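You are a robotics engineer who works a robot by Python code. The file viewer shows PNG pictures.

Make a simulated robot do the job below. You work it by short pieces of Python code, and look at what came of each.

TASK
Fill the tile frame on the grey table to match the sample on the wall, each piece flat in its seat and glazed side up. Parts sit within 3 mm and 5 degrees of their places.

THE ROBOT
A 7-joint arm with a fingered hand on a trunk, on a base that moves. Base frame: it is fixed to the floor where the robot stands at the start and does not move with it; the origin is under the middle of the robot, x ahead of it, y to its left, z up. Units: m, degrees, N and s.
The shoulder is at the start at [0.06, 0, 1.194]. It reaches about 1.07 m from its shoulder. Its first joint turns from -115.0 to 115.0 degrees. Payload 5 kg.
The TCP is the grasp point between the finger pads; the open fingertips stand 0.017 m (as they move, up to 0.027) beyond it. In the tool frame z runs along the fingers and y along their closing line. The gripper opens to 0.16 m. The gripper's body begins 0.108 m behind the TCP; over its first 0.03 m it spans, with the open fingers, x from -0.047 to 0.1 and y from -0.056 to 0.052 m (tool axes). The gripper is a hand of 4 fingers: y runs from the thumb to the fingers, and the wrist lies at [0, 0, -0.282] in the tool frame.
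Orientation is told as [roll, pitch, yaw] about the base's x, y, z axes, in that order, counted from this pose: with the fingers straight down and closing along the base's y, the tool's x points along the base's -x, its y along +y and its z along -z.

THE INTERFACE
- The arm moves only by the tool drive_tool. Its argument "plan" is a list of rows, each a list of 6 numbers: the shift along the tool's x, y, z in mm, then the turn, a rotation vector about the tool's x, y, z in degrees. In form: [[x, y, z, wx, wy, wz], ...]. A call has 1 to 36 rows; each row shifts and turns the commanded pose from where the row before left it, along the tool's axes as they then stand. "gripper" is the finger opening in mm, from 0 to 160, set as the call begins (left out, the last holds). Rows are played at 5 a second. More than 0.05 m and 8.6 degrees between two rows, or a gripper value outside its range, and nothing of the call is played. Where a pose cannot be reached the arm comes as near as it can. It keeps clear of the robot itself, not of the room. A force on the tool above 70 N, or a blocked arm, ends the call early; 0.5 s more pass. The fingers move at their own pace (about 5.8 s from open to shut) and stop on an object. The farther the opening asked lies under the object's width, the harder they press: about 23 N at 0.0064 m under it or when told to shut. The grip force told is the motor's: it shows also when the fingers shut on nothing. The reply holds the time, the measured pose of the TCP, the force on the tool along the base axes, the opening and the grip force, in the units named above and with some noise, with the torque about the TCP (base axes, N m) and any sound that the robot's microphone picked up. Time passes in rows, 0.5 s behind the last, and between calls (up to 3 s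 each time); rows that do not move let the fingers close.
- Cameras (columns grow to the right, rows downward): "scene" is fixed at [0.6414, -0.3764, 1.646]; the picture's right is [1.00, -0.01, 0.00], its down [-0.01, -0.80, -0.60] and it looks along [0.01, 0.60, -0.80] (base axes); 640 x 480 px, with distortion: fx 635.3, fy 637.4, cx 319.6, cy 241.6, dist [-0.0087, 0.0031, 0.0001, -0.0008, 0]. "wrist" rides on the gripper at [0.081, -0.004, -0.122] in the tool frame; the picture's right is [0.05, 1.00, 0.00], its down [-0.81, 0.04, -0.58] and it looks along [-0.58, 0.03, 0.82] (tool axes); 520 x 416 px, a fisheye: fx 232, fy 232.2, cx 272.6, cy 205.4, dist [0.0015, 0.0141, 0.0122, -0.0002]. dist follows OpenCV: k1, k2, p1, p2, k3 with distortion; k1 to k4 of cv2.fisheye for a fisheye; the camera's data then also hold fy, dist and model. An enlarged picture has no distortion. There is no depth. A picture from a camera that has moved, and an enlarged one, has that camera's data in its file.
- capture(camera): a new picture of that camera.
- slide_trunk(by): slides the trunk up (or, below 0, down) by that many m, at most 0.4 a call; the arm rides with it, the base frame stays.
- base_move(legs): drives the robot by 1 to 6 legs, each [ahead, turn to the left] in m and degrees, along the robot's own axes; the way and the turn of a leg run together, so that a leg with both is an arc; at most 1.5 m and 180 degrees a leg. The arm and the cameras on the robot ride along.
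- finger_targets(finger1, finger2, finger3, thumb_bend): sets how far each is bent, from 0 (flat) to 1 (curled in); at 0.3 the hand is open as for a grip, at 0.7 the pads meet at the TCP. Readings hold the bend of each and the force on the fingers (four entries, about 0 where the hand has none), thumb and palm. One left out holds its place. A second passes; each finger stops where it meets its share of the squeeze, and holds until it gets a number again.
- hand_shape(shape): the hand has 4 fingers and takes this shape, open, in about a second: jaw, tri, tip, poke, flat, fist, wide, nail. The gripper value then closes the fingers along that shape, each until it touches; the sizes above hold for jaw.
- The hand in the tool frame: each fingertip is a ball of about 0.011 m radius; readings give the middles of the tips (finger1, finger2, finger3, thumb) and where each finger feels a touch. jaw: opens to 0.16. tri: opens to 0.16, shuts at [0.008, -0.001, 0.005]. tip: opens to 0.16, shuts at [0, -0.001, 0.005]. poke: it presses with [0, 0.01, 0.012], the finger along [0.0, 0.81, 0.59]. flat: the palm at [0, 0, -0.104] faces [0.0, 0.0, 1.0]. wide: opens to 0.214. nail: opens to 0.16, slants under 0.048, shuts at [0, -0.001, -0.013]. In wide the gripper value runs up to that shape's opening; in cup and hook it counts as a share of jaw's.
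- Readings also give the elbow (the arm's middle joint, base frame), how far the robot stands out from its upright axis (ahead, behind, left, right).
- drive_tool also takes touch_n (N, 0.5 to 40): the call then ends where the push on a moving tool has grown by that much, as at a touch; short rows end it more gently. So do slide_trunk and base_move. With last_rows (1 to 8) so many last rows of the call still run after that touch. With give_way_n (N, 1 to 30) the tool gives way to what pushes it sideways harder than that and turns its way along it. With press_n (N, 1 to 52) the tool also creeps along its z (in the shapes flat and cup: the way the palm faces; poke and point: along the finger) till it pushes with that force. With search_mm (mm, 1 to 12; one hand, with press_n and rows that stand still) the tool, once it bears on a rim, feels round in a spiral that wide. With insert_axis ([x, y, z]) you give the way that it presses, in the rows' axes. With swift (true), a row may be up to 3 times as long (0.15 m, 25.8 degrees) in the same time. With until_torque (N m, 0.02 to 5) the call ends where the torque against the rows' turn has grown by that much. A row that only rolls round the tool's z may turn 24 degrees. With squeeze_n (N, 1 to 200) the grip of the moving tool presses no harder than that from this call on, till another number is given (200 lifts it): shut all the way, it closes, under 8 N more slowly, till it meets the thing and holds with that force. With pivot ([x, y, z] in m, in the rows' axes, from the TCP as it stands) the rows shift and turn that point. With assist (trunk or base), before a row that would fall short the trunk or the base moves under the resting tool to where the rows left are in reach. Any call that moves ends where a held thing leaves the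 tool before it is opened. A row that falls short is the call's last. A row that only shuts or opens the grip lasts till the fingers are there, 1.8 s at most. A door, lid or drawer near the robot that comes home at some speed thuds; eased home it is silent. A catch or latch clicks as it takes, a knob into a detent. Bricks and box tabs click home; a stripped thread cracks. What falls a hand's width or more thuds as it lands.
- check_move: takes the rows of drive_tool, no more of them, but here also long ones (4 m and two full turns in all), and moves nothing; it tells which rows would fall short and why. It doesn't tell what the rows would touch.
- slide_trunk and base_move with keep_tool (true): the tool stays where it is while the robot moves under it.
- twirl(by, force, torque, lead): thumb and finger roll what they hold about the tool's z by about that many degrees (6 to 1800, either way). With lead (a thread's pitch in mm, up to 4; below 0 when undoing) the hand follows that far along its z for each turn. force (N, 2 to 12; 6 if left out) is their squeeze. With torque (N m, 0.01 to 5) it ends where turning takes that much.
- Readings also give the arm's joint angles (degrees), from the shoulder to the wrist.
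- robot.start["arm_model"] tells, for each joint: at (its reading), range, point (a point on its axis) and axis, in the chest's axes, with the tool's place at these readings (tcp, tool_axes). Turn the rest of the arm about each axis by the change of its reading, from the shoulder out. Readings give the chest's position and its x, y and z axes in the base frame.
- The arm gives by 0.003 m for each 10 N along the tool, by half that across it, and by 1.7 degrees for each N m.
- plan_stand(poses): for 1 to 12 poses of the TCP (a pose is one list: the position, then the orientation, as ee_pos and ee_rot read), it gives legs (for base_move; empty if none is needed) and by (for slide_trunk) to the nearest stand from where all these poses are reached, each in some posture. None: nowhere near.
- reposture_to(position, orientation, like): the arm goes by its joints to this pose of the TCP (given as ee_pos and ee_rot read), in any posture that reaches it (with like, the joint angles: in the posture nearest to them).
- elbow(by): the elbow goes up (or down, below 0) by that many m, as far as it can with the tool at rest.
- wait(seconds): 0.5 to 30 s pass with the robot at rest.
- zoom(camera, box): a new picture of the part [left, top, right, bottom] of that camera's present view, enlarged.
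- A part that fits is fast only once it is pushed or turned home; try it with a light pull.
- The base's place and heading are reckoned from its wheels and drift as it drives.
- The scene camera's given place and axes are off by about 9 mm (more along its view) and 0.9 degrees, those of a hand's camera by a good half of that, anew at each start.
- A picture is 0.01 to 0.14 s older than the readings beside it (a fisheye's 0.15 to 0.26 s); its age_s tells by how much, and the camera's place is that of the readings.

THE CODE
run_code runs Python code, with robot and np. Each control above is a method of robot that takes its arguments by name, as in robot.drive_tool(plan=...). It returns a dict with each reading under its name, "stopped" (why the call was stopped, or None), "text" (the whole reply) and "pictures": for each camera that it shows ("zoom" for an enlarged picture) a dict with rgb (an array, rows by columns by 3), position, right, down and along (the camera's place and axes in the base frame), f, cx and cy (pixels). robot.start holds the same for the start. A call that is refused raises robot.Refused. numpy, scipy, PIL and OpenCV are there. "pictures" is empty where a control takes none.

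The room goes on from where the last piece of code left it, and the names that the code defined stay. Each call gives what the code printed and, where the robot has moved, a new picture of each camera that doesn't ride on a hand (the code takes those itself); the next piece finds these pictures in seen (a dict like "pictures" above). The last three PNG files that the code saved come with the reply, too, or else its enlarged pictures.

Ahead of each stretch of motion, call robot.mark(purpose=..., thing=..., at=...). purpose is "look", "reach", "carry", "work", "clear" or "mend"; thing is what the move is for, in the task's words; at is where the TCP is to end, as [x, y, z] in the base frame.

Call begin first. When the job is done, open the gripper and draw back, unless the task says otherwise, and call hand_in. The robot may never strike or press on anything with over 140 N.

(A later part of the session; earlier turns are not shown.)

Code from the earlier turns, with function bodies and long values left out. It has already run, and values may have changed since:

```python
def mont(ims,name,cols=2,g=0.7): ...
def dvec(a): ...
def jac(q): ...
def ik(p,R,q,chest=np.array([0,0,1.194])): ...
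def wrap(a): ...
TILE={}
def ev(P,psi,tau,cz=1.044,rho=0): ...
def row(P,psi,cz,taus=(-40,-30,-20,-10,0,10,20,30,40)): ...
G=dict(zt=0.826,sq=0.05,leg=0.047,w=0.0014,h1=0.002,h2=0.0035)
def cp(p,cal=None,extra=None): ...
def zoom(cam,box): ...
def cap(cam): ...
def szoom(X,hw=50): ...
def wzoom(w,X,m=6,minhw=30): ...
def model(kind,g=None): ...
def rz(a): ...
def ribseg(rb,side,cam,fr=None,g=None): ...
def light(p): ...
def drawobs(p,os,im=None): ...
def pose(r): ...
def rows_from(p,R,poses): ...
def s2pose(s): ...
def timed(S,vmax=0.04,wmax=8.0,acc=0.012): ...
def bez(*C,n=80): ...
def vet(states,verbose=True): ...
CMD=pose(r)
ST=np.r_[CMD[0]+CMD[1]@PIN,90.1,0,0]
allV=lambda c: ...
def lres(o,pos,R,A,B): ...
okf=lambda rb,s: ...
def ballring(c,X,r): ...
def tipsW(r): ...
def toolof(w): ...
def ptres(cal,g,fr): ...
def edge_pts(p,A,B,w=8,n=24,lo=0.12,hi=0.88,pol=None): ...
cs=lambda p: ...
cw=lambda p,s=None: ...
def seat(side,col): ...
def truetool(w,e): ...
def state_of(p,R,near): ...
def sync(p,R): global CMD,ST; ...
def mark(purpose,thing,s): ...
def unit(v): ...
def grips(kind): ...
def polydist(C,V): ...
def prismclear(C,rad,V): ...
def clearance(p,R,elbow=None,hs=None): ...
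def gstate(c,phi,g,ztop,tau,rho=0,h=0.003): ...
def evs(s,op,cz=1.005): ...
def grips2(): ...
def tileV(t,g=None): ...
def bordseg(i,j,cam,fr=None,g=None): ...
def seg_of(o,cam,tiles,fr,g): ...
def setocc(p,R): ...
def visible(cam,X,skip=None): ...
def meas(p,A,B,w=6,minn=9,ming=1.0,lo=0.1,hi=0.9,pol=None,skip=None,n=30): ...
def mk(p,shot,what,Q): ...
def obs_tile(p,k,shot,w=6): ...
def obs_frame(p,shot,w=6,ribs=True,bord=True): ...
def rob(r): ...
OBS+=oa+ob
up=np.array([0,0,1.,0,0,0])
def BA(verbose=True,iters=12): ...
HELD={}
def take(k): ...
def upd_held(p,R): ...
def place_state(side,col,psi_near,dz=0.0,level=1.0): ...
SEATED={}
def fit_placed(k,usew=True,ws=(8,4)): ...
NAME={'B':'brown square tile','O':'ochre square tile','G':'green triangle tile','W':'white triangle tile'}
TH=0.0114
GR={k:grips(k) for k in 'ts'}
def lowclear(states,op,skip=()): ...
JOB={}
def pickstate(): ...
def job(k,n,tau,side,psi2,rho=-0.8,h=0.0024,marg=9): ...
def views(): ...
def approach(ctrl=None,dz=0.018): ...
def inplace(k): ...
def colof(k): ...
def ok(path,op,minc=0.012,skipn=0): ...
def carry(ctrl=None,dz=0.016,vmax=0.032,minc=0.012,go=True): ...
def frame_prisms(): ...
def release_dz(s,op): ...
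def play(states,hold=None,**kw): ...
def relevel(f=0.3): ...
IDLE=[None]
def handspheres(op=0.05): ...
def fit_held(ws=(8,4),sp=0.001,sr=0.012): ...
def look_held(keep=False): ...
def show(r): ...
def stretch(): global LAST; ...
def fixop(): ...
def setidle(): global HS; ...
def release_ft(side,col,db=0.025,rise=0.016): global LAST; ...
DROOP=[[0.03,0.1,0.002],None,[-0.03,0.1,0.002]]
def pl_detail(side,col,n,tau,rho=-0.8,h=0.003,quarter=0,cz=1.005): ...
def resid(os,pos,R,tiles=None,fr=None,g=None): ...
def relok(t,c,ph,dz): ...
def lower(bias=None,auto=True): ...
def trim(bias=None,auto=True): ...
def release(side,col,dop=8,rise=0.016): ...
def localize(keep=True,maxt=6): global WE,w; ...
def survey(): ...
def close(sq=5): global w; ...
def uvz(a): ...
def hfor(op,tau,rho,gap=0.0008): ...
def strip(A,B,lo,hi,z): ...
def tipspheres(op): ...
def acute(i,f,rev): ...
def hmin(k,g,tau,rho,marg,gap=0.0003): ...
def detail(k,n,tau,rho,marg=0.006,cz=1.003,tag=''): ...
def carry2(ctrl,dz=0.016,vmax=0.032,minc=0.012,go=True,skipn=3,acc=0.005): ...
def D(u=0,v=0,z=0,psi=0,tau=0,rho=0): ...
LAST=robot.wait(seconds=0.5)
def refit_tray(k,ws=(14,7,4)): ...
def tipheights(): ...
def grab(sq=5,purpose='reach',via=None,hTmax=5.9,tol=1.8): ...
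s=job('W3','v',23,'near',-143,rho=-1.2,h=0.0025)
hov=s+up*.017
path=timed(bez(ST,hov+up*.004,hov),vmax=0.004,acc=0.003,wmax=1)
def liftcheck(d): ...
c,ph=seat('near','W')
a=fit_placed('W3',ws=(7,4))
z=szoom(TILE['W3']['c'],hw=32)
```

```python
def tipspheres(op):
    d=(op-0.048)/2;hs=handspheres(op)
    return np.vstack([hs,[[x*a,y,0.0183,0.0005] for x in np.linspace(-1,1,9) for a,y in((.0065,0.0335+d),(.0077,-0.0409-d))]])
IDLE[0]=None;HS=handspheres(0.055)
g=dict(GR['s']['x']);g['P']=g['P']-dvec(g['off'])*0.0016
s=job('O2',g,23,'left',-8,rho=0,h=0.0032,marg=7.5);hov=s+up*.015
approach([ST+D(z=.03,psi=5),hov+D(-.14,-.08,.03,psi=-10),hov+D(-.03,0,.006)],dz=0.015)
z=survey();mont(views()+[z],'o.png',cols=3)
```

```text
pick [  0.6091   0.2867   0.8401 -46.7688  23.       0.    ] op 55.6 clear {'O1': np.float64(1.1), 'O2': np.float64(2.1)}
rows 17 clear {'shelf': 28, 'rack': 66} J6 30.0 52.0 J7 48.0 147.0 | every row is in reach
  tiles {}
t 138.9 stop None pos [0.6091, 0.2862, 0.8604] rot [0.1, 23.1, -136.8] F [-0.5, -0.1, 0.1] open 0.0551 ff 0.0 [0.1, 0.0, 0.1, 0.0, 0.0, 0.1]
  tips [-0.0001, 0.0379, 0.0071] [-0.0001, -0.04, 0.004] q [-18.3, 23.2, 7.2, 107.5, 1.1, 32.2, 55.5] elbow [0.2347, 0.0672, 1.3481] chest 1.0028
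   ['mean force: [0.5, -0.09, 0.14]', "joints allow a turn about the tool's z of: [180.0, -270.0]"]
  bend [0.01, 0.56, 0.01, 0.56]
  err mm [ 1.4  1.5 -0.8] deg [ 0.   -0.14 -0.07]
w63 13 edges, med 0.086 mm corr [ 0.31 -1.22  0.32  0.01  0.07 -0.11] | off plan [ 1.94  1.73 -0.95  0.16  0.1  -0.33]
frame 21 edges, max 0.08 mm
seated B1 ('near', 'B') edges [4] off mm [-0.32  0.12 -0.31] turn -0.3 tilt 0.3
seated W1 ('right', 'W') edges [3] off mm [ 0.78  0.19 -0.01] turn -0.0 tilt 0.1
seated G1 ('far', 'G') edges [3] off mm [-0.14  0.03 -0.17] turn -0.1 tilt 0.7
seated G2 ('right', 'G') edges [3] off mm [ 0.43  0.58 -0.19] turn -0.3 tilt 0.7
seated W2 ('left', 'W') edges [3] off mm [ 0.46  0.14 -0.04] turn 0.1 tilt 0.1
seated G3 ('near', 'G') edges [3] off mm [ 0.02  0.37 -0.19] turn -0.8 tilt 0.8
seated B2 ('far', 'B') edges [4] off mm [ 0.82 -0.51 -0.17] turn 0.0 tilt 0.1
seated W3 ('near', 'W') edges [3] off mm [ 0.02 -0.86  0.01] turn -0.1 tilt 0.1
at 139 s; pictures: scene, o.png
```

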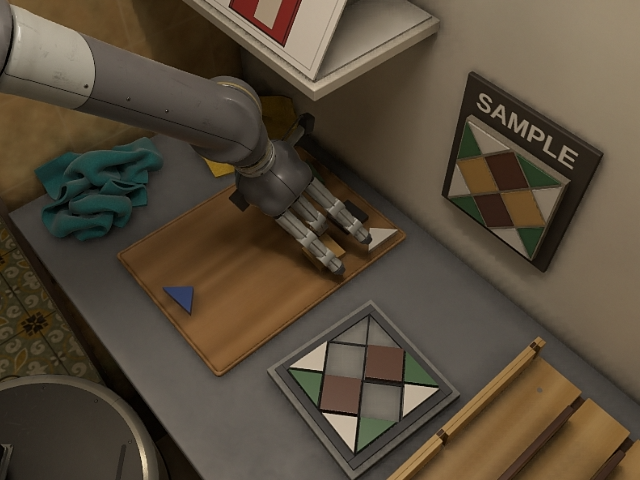

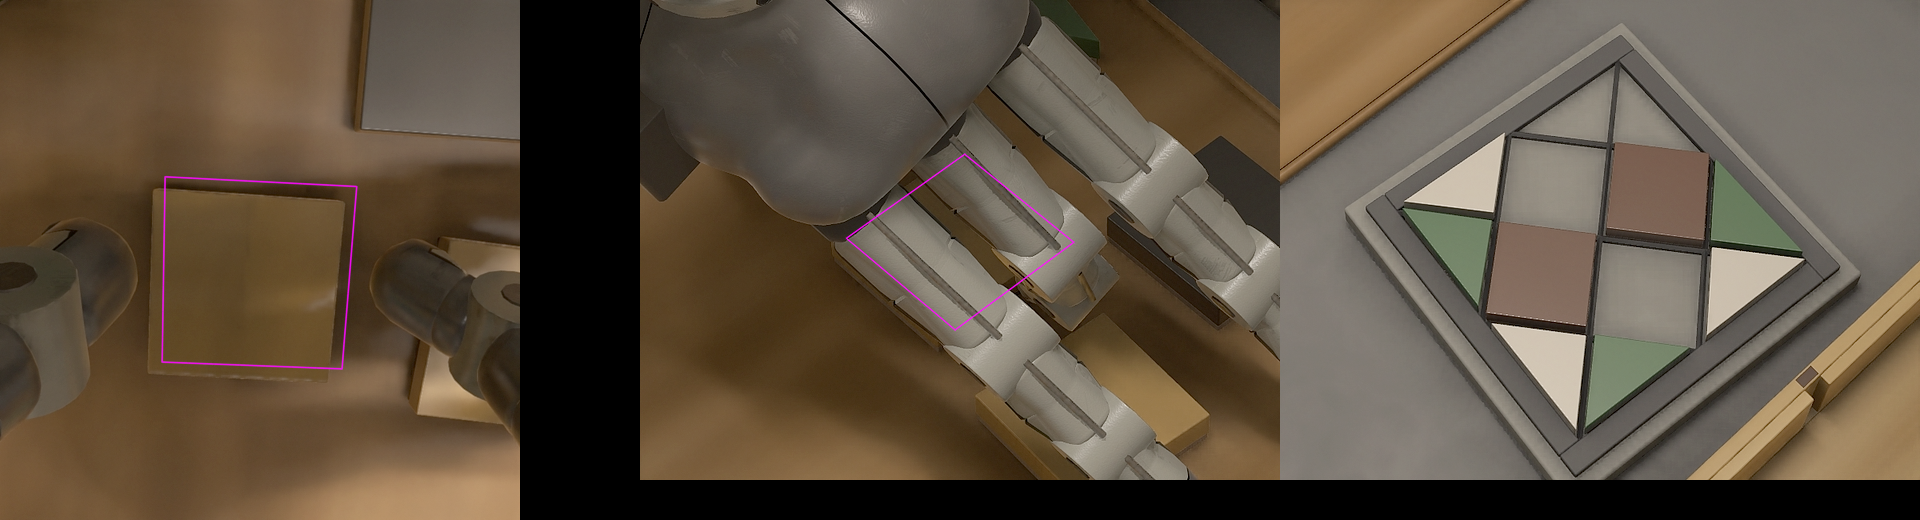

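```python
OBS[:]=[o for o in OBS if o['shot']=='S' or int(o['shot'][1:])<50]
_loc=localize
def localize(keep=False,maxt=6): return _loc(keep=False,maxt=maxt)
def take(k):
    t=TILE[k];p,R=CMD;HELD.clear();HELD.update(k=k,c=R.T@(np.r_[t['c'][:2],G['zt']]-p),R=R.T@rz(t['phi']));t['held']=True;t.pop('unsure',None);upd_held(p,R)
TILE['O2']['unsure']=True;localize();TILE['O2']['c']=TILE['O2']['c']+[-0.004,0,0]
a=refit_tray('O2');TILE['O2']['unsure']=False
for k in('K','O1','W4','G4'): refit_tray(k,(6,4))
mont(a,'o2.png');localize()
setidle();g=dict(GR['s']['x']);g['P']=g['P']-dvec(g['off'])*0.0004
job('O2',g,23,'left',-8,rho=0,h=0.0034,marg=7.5)
grab(4,hTmax=6.3)
```

```text
w64 13 edges, med 0.086 mm corr [ 0.31 -1.21  0.33  0.01  0.07 -0.11] | off plan [-0. -0. -0.  0.  0. -0.]
O2 moved [-0.95 -0.28] -0.77 [0, 4]
K moved [0.07 0.04] -0.09 [3, 4]
O1 moved [-0.02  0.04] 0.38 [2, 4]
W4 moved [-0.05 -0.07] 0.05 [2, 3]
G4 moved [0.05 0.13] 0.02 [0, 3]
w65 17 edges, med 0.070 mm corr [ 0.34 -1.16  0.35  0.04  0.06 -0.1 ] | off plan [ 0.01  0.01 -0.02 -0.01  0.03  0.01]
pick [  0.6049   0.2855   0.8403 -47.5365  23.       0.    ] op 55.6 clear {'O1': np.float64(2.3), 'O2': np.float64(3.3)}
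t 140.8 stop None pos [0.6016, 0.2833, 0.8482] rot [-0.2, 22.7, -137.8] F [-0.3, -0.1, 0.4] open 0.0551 ff 0.1 [0.0, 0.0, 0.0, 0.1, 0.0, 0.0]
  tips [-0.0001, 0.0379, 0.0071] [-0.0001, -0.04, 0.004] q [-18.6, 23.5, 6.9, 109.1, 1.9, 30.3, 56.8] elbow [0.2389, 0.0666, 1.3421] chest 1.0028
   ['mean force: [-0.24, -0.25, 0.19]', "joints allow a turn about the tool's z of: [180.0, -280.0]"]
  bend [0.01, 0.56, 0.01, 0.56]
  err mm [-1.9 -0.3  1.8] deg [-0.07  0.35 -0.19]
w66 16 edges, med 0.094 mm corr [ 0.86 -0.04 -0.22  0.01  0.05  0.04] | off plan [-0.93 -1.23  0.93 -0.22 -0.2   0.11]
  at grasp, off [-0.9 -1.2  0.9] hF,hT [np.float64(3.7), np.float64(6.8)]
  tile check 4 edges, max 0.32 mm
NOT CLOSED
at 141 s; pictures: scene, o2.png, o.png
```

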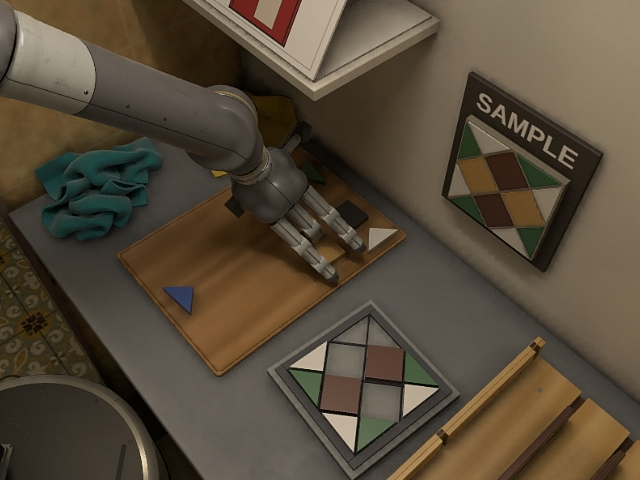

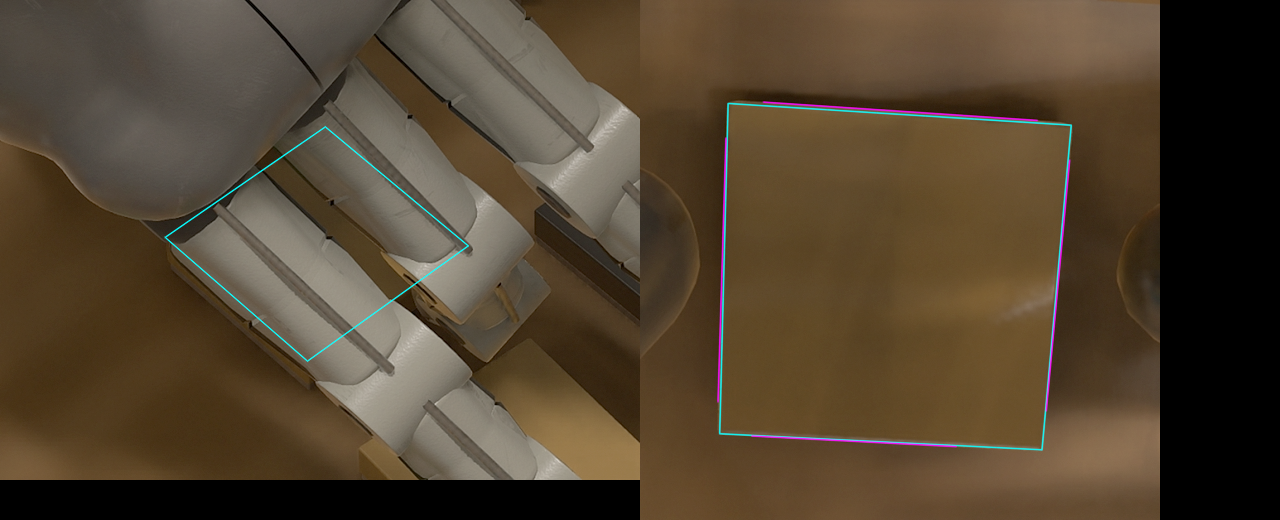

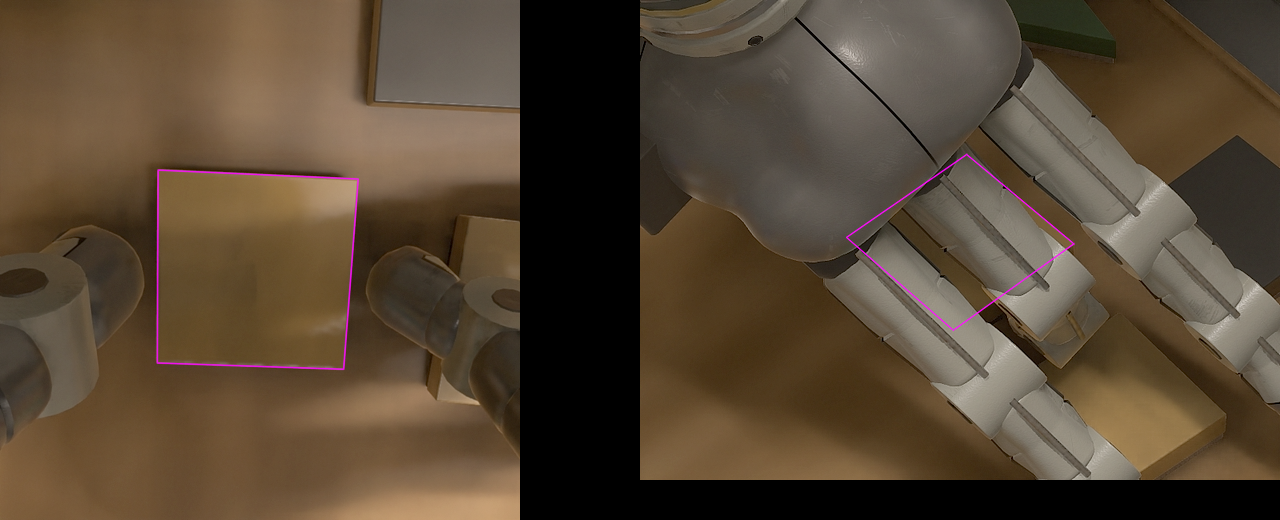

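```python
def slide_out(d,lift=0.0008,ctrl=None):
    k=JOB['k'];goal=ST+d+up*lift;mark('carry',NAME[k[0]],goal)
    path=timed(bez(ST,ST+up*lift*1.5,*(ctrl or []),goal),vmax=0.018,acc=0.004);mn,txt=vet(path);print(lowclear(path,LAST['opening']))
    if min(mn.values())<0.01 or not txt.startswith('every'): print('NOT PLAYED');return False
    play(path)
    if LAST['stopped']: return False
    setidle();upd_held(*CMD);localize();mont(fit_held((14,8,4),sp=.002),'o.png');return True
play([ST-up*0.0007,ST-up*0.0013]);localize();print(tipheights())
close(4)
slide_out(np.r_[dvec(-137.5)*0.135,0,0,0])
```

```text
t 141.7 stop None pos [0.6022, 0.2828, 0.8466] rot [-0.2, 22.7, -137.8] F [0.7, -0.2, -1.0] open 0.0551 ff 0.0 [0.1, 0.0, 0.0, 0.0, 0.0, 0.0]
  tips [-0.0001, 0.0379, 0.0071] [-0.0001, -0.04, 0.004] q [-18.6, 23.7, 6.9, 109.0, 1.9, 30.2, 56.7] elbow [0.2415, 0.0664, 1.3421] chest 1.0027
   ['mean force: [0.03, -0.14, 0.39]', "joints allow a turn about the tool's z of: [180.0, -280.0]"]
  bend [0.01, 0.56, 0.01, 0.56]
  err mm [-0.4  0.5  0.6] deg [-0.01  0.12  0.03]
w67 16 edges, med 0.085 mm corr [-0.09 -0.51 -0.01  0.01  0.05 -0.06] | off plan [ 0.78  0.3   0.13 -0.06 -0.11 -0.04]
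[np.float64(2.6), np.float64(5.6)]
t 143.0 stop None pos [0.602, 0.2828, 0.8465] rot [-0.2, 22.6, -137.9] F [-0.8, -0.1, -0.1] open 0.0447 ff 3.9 [0.0, 2.9, 0.0, 0.0, 3.0, 0.0]
  tips [-0.0003, 0.0329, 0.0061] [0.0004, -0.0364, 0.0042] q [-18.6, 23.7, 6.9, 109.0, 1.9, 30.2, 56.7] elbow [0.2415, 0.0664, 1.3421] chest 1.0028
   ['mean force: [0.08, 0.03, 0.12]', 'touch: [-, [-0.0008, 0.024, 0.0083], -, [-0.0025, -0.0256, 0.0083]]', "joints allow a turn about the tool's z of: [180.0, -280.0]"]
  bend [0.11, 0.59, 0.09, 0.59]
  err mm [-1.4  0.1  0.3] deg [ 0.03  0.15 -0.01]
held O2 edges 4 0 res 0.12 moved in hand mm [ 0.03 -0.25 -0.48] deg [-0.15 -0.07  0.33] | c [0.6047 0.2855 0.8374] phi -47.9 tilt 0.1
rows 12 clear {'shelf': 42} J6 25.0 31.0 J7 36.0 49.0 | every row is in reach
{'O1': np.float64(2.6)}
t 146.0 stop None pos [0.5027, 0.1933, 0.8465] rot [-0.1, 22.6, -137.8] F [0.6, 0.2, 0.4] open 0.0444 ff 4.2 [0.0, 3.3, 0.8, 0.0, 3.0, 0.0]
  tips [-0.0004, 0.0328, 0.0078] [-0.0009, -0.036, 0.0048] q [-6.2, 8.8, 12.6, 131.1, 14.6, 23.8, 42.1] elbow [0.1572, 0.0202, 1.378] chest 1.0028
   ['mean force: [0.38, -0.13, 1.06]', 'touch: [-, [-0.0013, 0.0242, 0.0081], [-0.0342, 0.1063, 0.0081], [-0.002, -0.0241, 0.0084]]', "joints allow a turn about the tool's z of: [140.0, -280.0]"]
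  bend [0.19, 0.59, 0.18, 0.59]
  err mm [-1.   1.8 -0.4] deg [-0.05  0.06  0.05]
w68 4 edges, med 0.245 mm corr [ 0.78  0.09  0.36 -0.02  0.01 -0.01] | off plan [ 1.25  0.78 -0.13  0.22  0.04 -0.02]
held O2 edges 4 0 res 0.13 moved in hand mm [-0.51  0.44  0.51] deg [ 0.07  0.01 -0.14] | c [0.5065 0.1946 0.8374] phi -47.5 tilt 0.0
at 146 s; pictures: scene, o1.png, o.png
```

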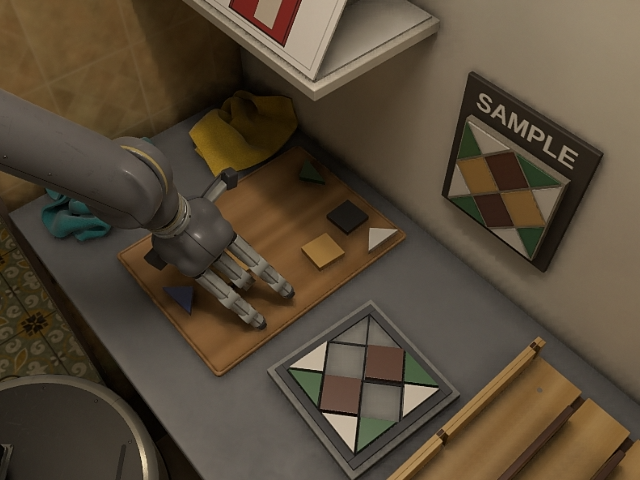

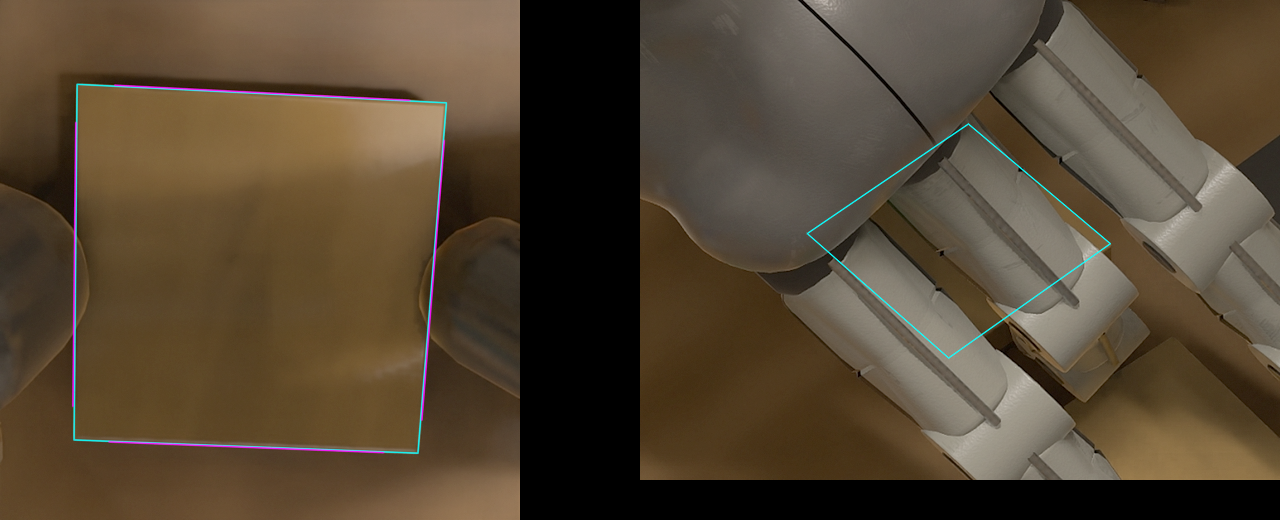

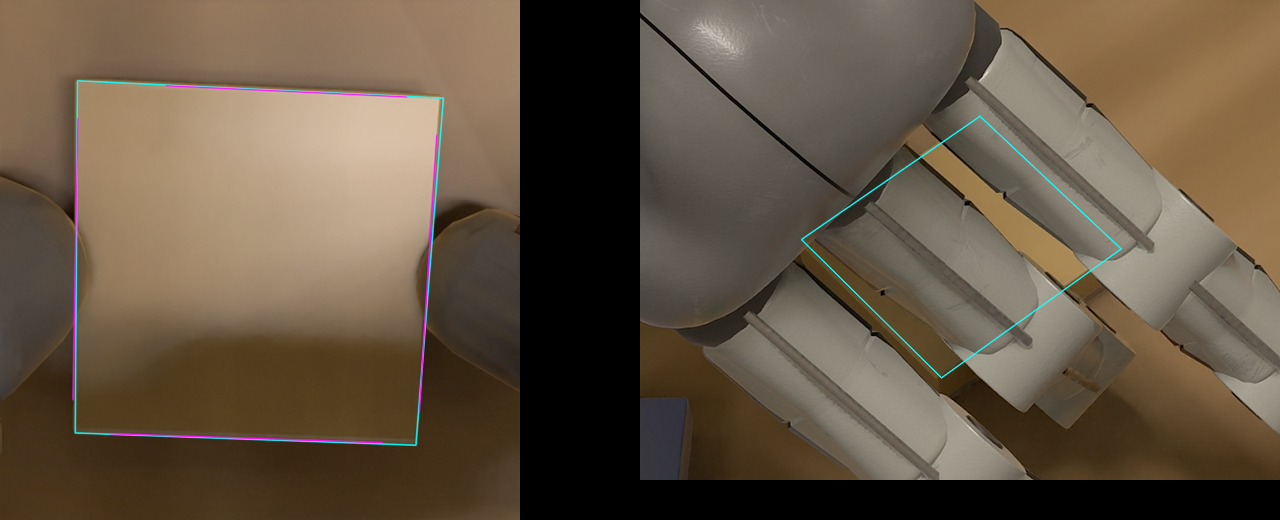

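```python
def regrip(n,side,psi2,tau=0,rho=-0.8,h=0.0018,marg=8,sq=5,hTmax=5.3):
    k=JOB['k'];t=TILE[k];TILE[k]=dict(kind=t['kind'],c=np.r_[t['c'][:2],G['zt']],phi=t['phi'],unsure=True);HELD.clear();IDLE[0]=None
    s=job(k,n,tau,side,psi2,rho=rho,h=h,marg=marg);mark('reach',NAME[k[0]],s)
    mid=(ST+s)/2;mid[2]=ST[2]+0.002
    path=np.vstack([ST,timed(bez(ST,mid,s),vmax=0.025,wmax=5,acc=0.008)]);mn,txt=vet(path)
    if min(mn.values())<0.012: print('NOT PLAYED');return False
    play(path,gripper=JOB['op']);setidle();localize();refit_tray(k,(10,6,4));TILE[k]['unsure']=False;localize()
    e=(ST-pickstate());print('  at grasp, off',(e[:3]*1000).round(1),e[3:].round(1),'hF,hT',tipheights())
    if np.hypot(*e[:2])>0.002 or (tipheights()[1]>hTmax and LAST['finger forces'][4]<0.3) or LAST['finger forces'][4]>1.0: mont(views(),'o.png');print('NOT CLOSED');return False
    close(sq);return True
regrip('x','left',-8)
```

```text
pick [  0.5067   0.1944   0.8387 -47.5176   0.      -0.8   ] op 56.1 clear {'O2': np.float64(2.9)}
rows 9 clear {'shelf': 46} J6 25.0 57.0 J7 36.0 56.0 | every row is in reach
t 149.1 stop None pos [0.5051, 0.1925, 0.8462] rot [0.7, 0.7, -138.0] F [1.1, -0.3, -0.1] open 0.0561 ff 0.1 [0.0, 0.0, 0.0, 0.1, 0.3, 0.0]
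  tips [0.0002, 0.0391, 0.0074] [0.0005, -0.0404, 0.0045] q [-19.2, 18.6, 5.2, 113.0, -17.6, 55.6, 59.2] elbow [0.2114, 0.0556, 1.3576] chest 1.0027
   ['mean force: [0.13, -0.51, 0.02]', "joints allow a turn about the tool's z of: [230.0, -260.0]"]
  bend [0.02, 0.56, 0.02, 0.56]
  err mm [-2.  -1.7  1. ] deg [ 0.54 -0.45 -0.48]
w69 3 edges, med 0.016 mm corr [-0.37  0.29 -0.15 -0.01 -0.01 -0.  ] | off plan [-0.5  -0.68 -0.22 -0.27  0.66  0.12]
O2 moved [-0.74  0.42] 0.31 [1, 4]
w70 7 edges, med 0.062 mm corr [-0.26  0.36  0.27 -0.02 -0.01  0.01] | off plan [-0.16 -0.3  -0.29 -0.01 -0.01 -0.  ]
  at grasp, off [ 0.1 -1.4 -0.5] [-0.6  0.6  0.1] hF,hT [np.float64(0.9), np.float64(2.8)]
t 150.4 stop None pos [0.505, 0.1941, 0.8451] rot [0.8, 0.3, -137.9] F [0.3, 1.1, 2.3] open 0.044 ff 5.2 [0.1, 4.4, 0.0, 0.0, 7.1, 0.0]
  tips [0.0, 0.0337, 0.0069] [0.0002, -0.0366, 0.004] q [-19.4, 18.8, 5.1, 112.8, -17.9, 56.1, 59.3] elbow [0.2105, 0.0589, 1.3584] chest 1.0028
   ['mean force: [-0.05, 0.28, 1.76]', 'touch: [-, [-0.0003, 0.0243, 0.007], -, [-0.0023, -0.0315, 0.0108]]', "joints allow a turn about the tool's z of: [230.0, -260.0]"]
  bend [0.12, 0.59, 0.12, 0.59]
  err mm [-1.4  0.9  0.4] deg [-0.33  0.18 -0.11]
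held O2 edges 4 1 res 0.11 moved in hand mm [ 0.59 -1.22  0.33] deg [-0.03 -0.02  0.04] | c [0.5054 0.1963 0.8366] phi -47.2 tilt 0.0
at 150 s; pictures: scene, o1.png
```

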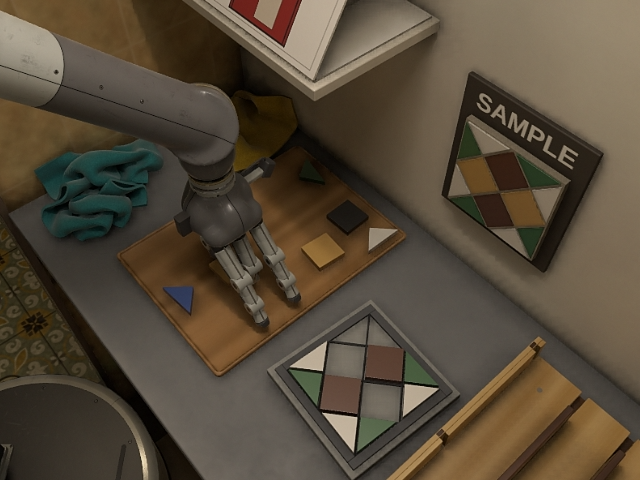

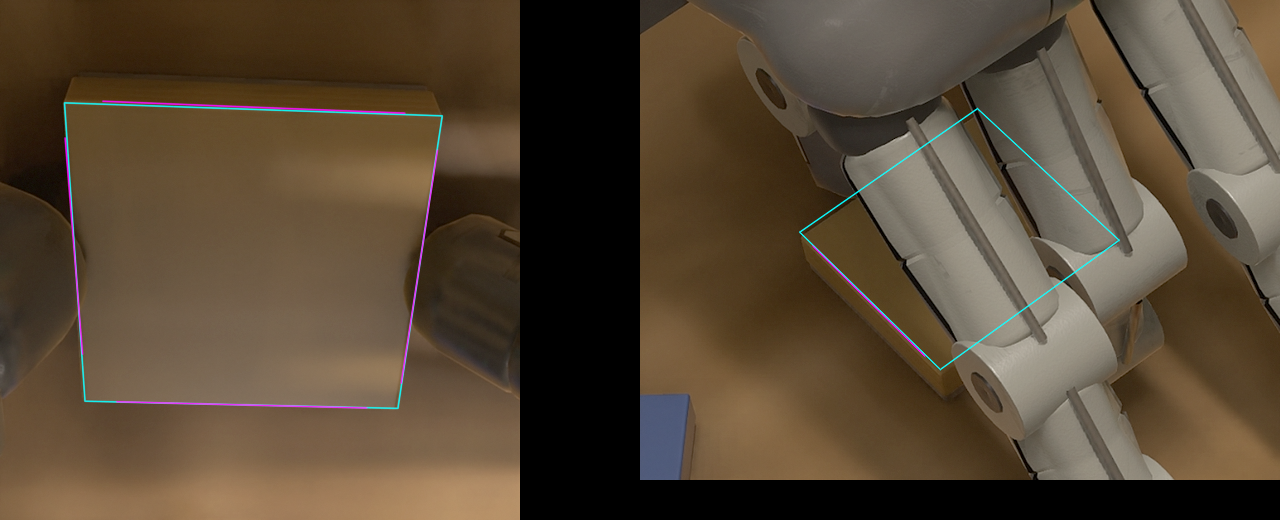

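```python
IDLE[0]=DROOP
carry2(lambda hov:[ST+D(z=.03),ST+D(0,-.04,.045),hov+D(z=.025)],dz=0.021,acc=0.006)
```

```text
hover [ 0.6777  0.0293  0.8694 -8.7998  0.3526 -0.6485]
[[  0.   -0.1   2.8 -47.8   0.3  -0.7]
 [  0.1  -2.6  10.8 -47.7   0.3  -0.7]
 [  0.6 -12.4  20.6 -46.8   0.3  -0.7]
 [  1.9 -30.2  28.6 -44.6   0.3  -0.7]
 [  3.9 -54.5  35.  -41.1   0.3  -0.7]
 [  6.5 -83.9  39.7 -36.5   0.3  -0.7]]
rows 14 clear {'shelf': 30, 'rack': 42} J6 57.0 73.0 J7 -10.0 56.0 | every row is in reach
  tiles {}
t 153.8 stop None pos [0.6781, 0.0276, 0.8749] rot [0.6, 0.4, -98.8] F [0.3, -0.9, 0.1] open 0.0433 ff 4.8 [0.0, 4.8, 0.1, 0.0, 4.7, 0.1]
  tips [0.0, 0.0337, 0.0069] [0.0002, -0.0366, 0.004] q [3.6, 34.1, 8.8, 83.7, -25.6, 72.9, -5.4] elbow [0.3067, -0.0102, 1.3056] chest 1.0032
   ['mean force: [0.36, 0.62, -0.38]', 'touch: [-, [0.0001, 0.0238, 0.0074], -, [0.0, -0.0254, 0.0066]]', "joints allow a turn about the tool's z of: [270.0, -180.0]"]
  bend [0.22, 0.59, 0.22, 0.59]
  err mm [-0.  -1.8 -1. ] deg [ 0.05  0.04 -0.  ]
w71 58 edges, med 0.069 mm corr [-1.56  0.37  0.78 -0.03 -0.02 -0.05] | off plan [-0.03 -2.14 -0.83  0.12  0.    0.07]
held O2 edges 4 2 res 0.11 moved in hand mm [ 0.15 -0.17 -0.11] deg [-0.02 -0.15  0.46] | c [0.6775 0.0279 0.8672] phi -8.6 tilt 0.2
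seat (array([0.6777, 0.0299, 0.8355]), np.float64(-8.232843591491534))
at 154 s; pictures: scene, o.png
```

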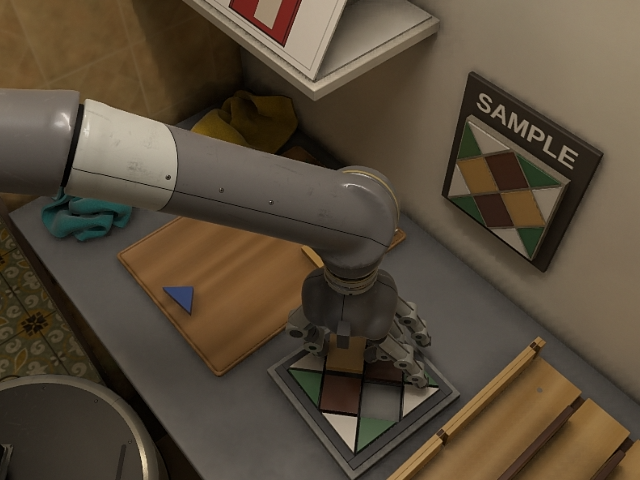

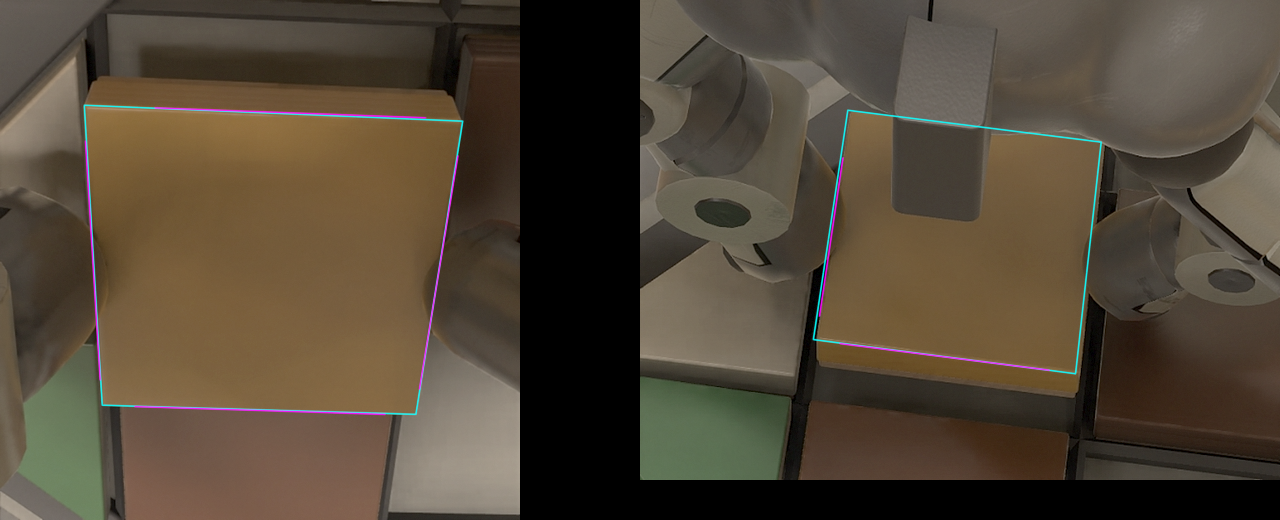

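```python
lower()
```

```text
release dz 11.8 mm
t 155.2 stop None pos [0.6791, 0.0291, 0.8675] rot [0.7, 0.4, -98.3] F [-0.6, -0.3, -0.1] open 0.0433 ff 4.6 [0.1, 4.8, 0.1, 0.0, 4.7, 0.1]
  tips [0.0, 0.0337, 0.0069] [0.0002, -0.0366, 0.004] q [3.5, 34.6, 8.9, 84.1, -25.4, 71.8, -5.1] elbow [0.3135, -0.0097, 1.3026] chest 1.0032
   ['mean force: [0.13, -0.19, -0.54]', 'touch: [-, [-0.0004, 0.024, 0.0062], -, [0.0, -0.0244, 0.0068]]', "joints allow a turn about the tool's z of: [270.0, -180.0]"]
  bend [0.22, 0.59, 0.22, 0.59]
  err mm [ 0.8 -0.1  0.9] deg [-0.1  -0.05  0.04]
w72 58 edges, med 0.076 mm corr [-0.31  0.33  1.01  0.    0.01 -0.05] | off plan [ 0.84  0.63  0.48  0.15 -0.16 -0.12]
held O2 edges 4 3 res 0.08 moved in hand mm [-0.03 -0.03 -0.  ] deg [-0.05 -0.13 -0.1 ] | c [0.6785 0.0305 0.8592] phi -8.0 tilt 0.3
  from seat centre [0.8  0.6  0.48] turn 0.25 toward edges [0.81 0.82]
t 157.8 stop None pos [0.6772, 0.0298, 0.8849] rot [0.7, 0.4, -98.3] F [-0.5, -0.2, -0.5] open 0.0541 ff 0.0 [0.1, 0.0, 0.0, 0.0, 0.0, 0.0]
  tips [0.0002, 0.0377, 0.0082] [0.0001, -0.0416, 0.0039] q [3.5, 33.6, 8.8, 83.1, -25.9, 74.1, -6.2] elbow [0.3071, -0.0075, 1.3052] chest 1.0032
   ['mean force: [-0.04, -0.28, 0.13]', "joints allow a turn about the tool's z of: [270.0, -180.0]"]
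  bend [0.03, 0.56, 0.01, 0.56]
  err mm [-1.9 -0.   1.9] deg [ 0.07  0.05 -0.11]
w73 65 edges, med 0.085 mm corr [ 1.39  0.07  0.53  0.02  0.1  -0.01] | off plan [ 0.08 -0.63  0.61 -0.06 -0.04  0.07]
seated O2 ('left', 'O') edges [4, 4] off mm [ 0.   -0.13  0.1 ] turn 0.5 tilt 0.1
at 158 s; pictures: scene, o.png
```

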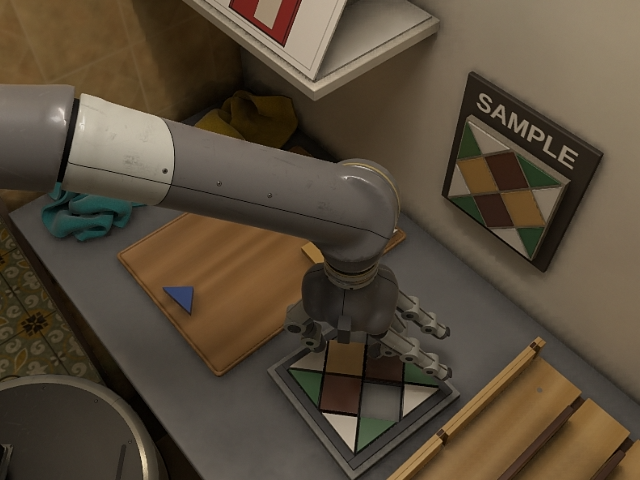

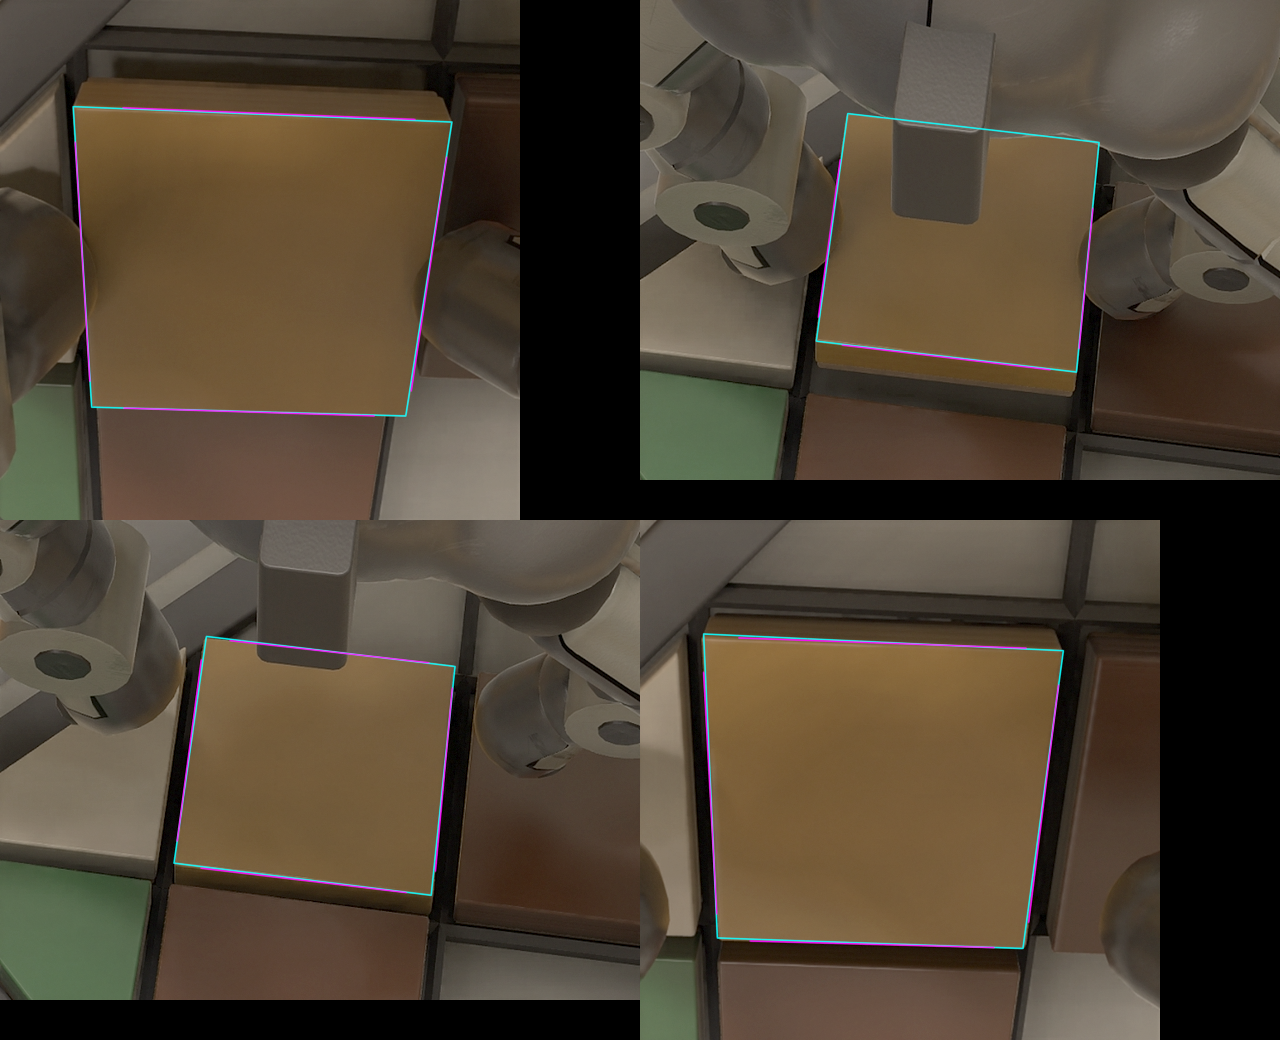

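```python
setidle()
s=job('O1','xr',-21,'right',82,rho=-0.6,h=0.0026,marg=8);hov=s+up*.015
approach([ST+D(-.03,0,.02,psi=25,tau=2),ST+D(-.07,.06,.02,psi=90,tau=-10),hov+D(-.09,0,.02,psi=-3,tau=-2),hov+D(-.02,0,.005)],dz=0.015)
if abs(ST[3]-s[3])<2 and inplace('O1') and grab(4,hTmax=6.3):
    slide_out(np.r_[dvec(-152)*0.13,-20,0,0],lift=0.001)
```

```text
pick [  0.6496   0.2225   0.8395 129.0595 -21.      -0.6   ] op 56.1 clear {'O1': np.float64(3.1)}
rows 22 clear {'shelf': 28, 'rack': 40} J6 37.0 74.0 J7 -136.0 -13.0 | every row is in reach
  tiles {}
t 162.8 stop None pos [0.6464, 0.222, 0.86] rot [0.8, -20.8, 38.8] F [0.0, 0.4, 0.4] open 0.0543 ff 0.2 [0.0, 0.0, 0.0, 0.0, 0.0, 0.0]
  tips [0.0002, 0.0377, 0.0082] [0.0001, -0.0416, 0.0039] q [13.7, 30.6, 39.1, 103.1, -29.5, 39.2, -106.6] elbow [0.2841, -0.0293, 1.3208] chest 1.0032
   ['mean force: [0.42, -0.02, 0.21]', "joints allow a turn about the tool's z of: [360.0, -80.0]"]
  bend [0.03, 0.56, 0.01, 0.56]
  err mm [-1.   0.8 -0.5] deg [-0.01  0.25  0.03]
w74 10 edges, med 0.058 mm corr [ 0.04 -1.28  0.19  0.05  0.03 -0.01] | off plan [-0.61 -0.11 -1.51  0.13  0.03 -0.08]
  tile check 4 edges, max 1.26 mm
at 163 s; pictures: scene, o.png
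```

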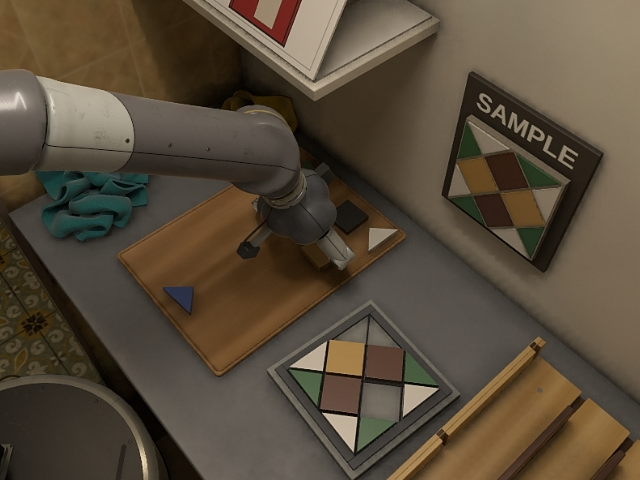

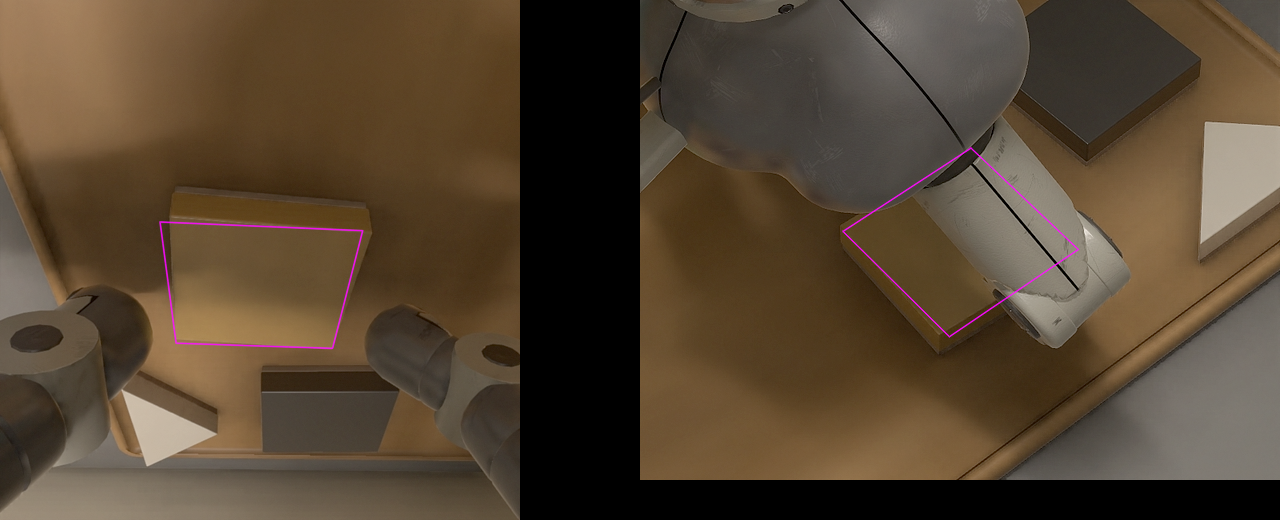

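```python
def refresh(k):
    TILE[k]['unsure']=True;localize();a=refit_tray(k,(20,10,6,4));TILE[k]['unsure']=False;localize();mont(a,'o2.png')
refresh('O1');setidle();JOB['h']=0.003
if inplace('O1') and grab(4,hTmax=6.3):
    slide_out(np.r_[dvec(-152)*0.13,-20,0,0],lift=0.001)
```

```text
w75 8 edges, med 0.051 mm corr [ 0.03 -1.24  0.22  0.05  0.03  0.  ] | off plan [ 0.02  0.02  0.01 -0.    0.01 -0.01]
O1 moved [-1.37  0.39] -2.66 [2, 4]
w76 12 edges, med 0.070 mm corr [ 0.04 -1.45  0.11  0.01  0.02 -0.01] | off plan [-0.1  -0.11 -0.03 -0.   -0.04  0.01]
  tile check 4 edges, max 0.37 mm
t 164.6 stop None pos [0.6471, 0.2219, 0.8464] rot [0.6, -21.3, 36.2] F [-0.6, -0.4, 0.5] open 0.0543 ff 0.1 [0.1, 0.1, 0.0, 0.0, 0.0, 0.0]
  tips [0.0002, 0.0377, 0.0082] [0.0001, -0.0416, 0.0039] q [11.5, 30.6, 36.7, 104.4, -30.2, 36.1, -101.3] elbow [0.2854, -0.0227, 1.3185] chest 1.0032
   ['mean force: [-0.07, 0.35, -0.08]', "joints allow a turn about the tool's z of: [360.0, -90.0]"]
  bend [0.03, 0.56, 0.01, 0.56]
  err mm [1.1 0.2 0.5] deg [ 0.15 -0.27  0.01]
w77 11 edges, med 0.089 mm corr [ 0.32 -0.53 -0.11 -0.    0.03  0.01] | off plan [ 0.31  0.11  1.33  0.13 -0.33  0.19]
  at grasp, off [0.3 0.1 1.3] hF,hT [np.float64(2.9), np.float64(6.3)]
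  tile check 4 edges, max 0.18 mm
t 165.7 stop None pos [0.6471, 0.222, 0.8464] rot [0.6, -21.3, 36.2] F [-0.7, 0.0, 0.2] open 0.0434 ff 3.7 [0.0, 2.9, 0.0, 0.1, 3.0, 0.1]
  tips [0.0002, 0.0318, 0.0052] [0.0004, -0.0347, 0.0038] q [11.5, 30.6, 36.7, 104.4, -30.2, 36.1, -101.3] elbow [0.2841, -0.0224, 1.3202] chest 1.0032
   ['mean force: [-0.09, 0.11, 0.01]', 'touch: [-, [0.0006, 0.0241, 0.0091], -, [0.0027, -0.0261, 0.0088]]', "joints allow a turn about the tool's z of: [360.0, -90.0]"]
  bend [0.08, 0.59, 0.08, 0.59]
  err mm [ 0.9  0.2 -0.8] deg [ 0.1   0.11 -0.12]
held O1 edges 2 1 res 0.02 moved in hand mm [ 0.16  0.   -0.11] deg [-0.03 -0.07 -0.08] | c [0.6483 0.2225 0.837 ] phi -53.5 tilt 0.1
  hF,hT [np.float64(5.6), np.float64(6.4)]
rows 12 clear {'shelf': 40} J6 24.0 35.0 J7 -131.0 -93.0 | every row is in reach
{}
t 168.7 stop None pos [0.5297, 0.1639, 0.8498] rot [0.8, -21.3, 15.8] F [1.0, 0.2, 2.7] open 0.0415 ff 3.9 [0.0, 2.9, 0.1, 0.0, 2.9, 0.0]
  tips [0.0002, 0.0299, 0.0063] [-0.0003, -0.0343, 0.0031] q [9.8, 11.2, 31.4, 128.6, -24.5, 24.7, -76.5] elbow [0.1702, 0.0043, 1.3785] chest 1.0032
   ['mean force: [0.76, 0.35, 2.93]', 'touch: [-, [0.002, 0.0241, 0.0119], -, [0.003, -0.0264, 0.0118]]', "joints allow a turn about the tool's z of: [350.0, -120.0]"]
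  bend [0.14, 0.6, 0.16, 0.59]
  err mm [-1.5  2.1  1.6] deg [ 0.31  0.13 -0.45]
w78 15 edges, med 0.073 mm corr [-0.05 -0.6   0.46 -0.    0.05  0.07] | off plan [-1.23  1.57  0.94 -0.21  0.   -0.21]
held O1 edges 2 2 res 0.05 moved in hand mm [ 0.13 -0.43  1.79] deg [0.09 0.05 0.04] | c [0.5327 0.163  0.8372] phi -73.8 tilt 0.1
at 169 s; pictures: scene, o2.png, o1.png, o.png
```

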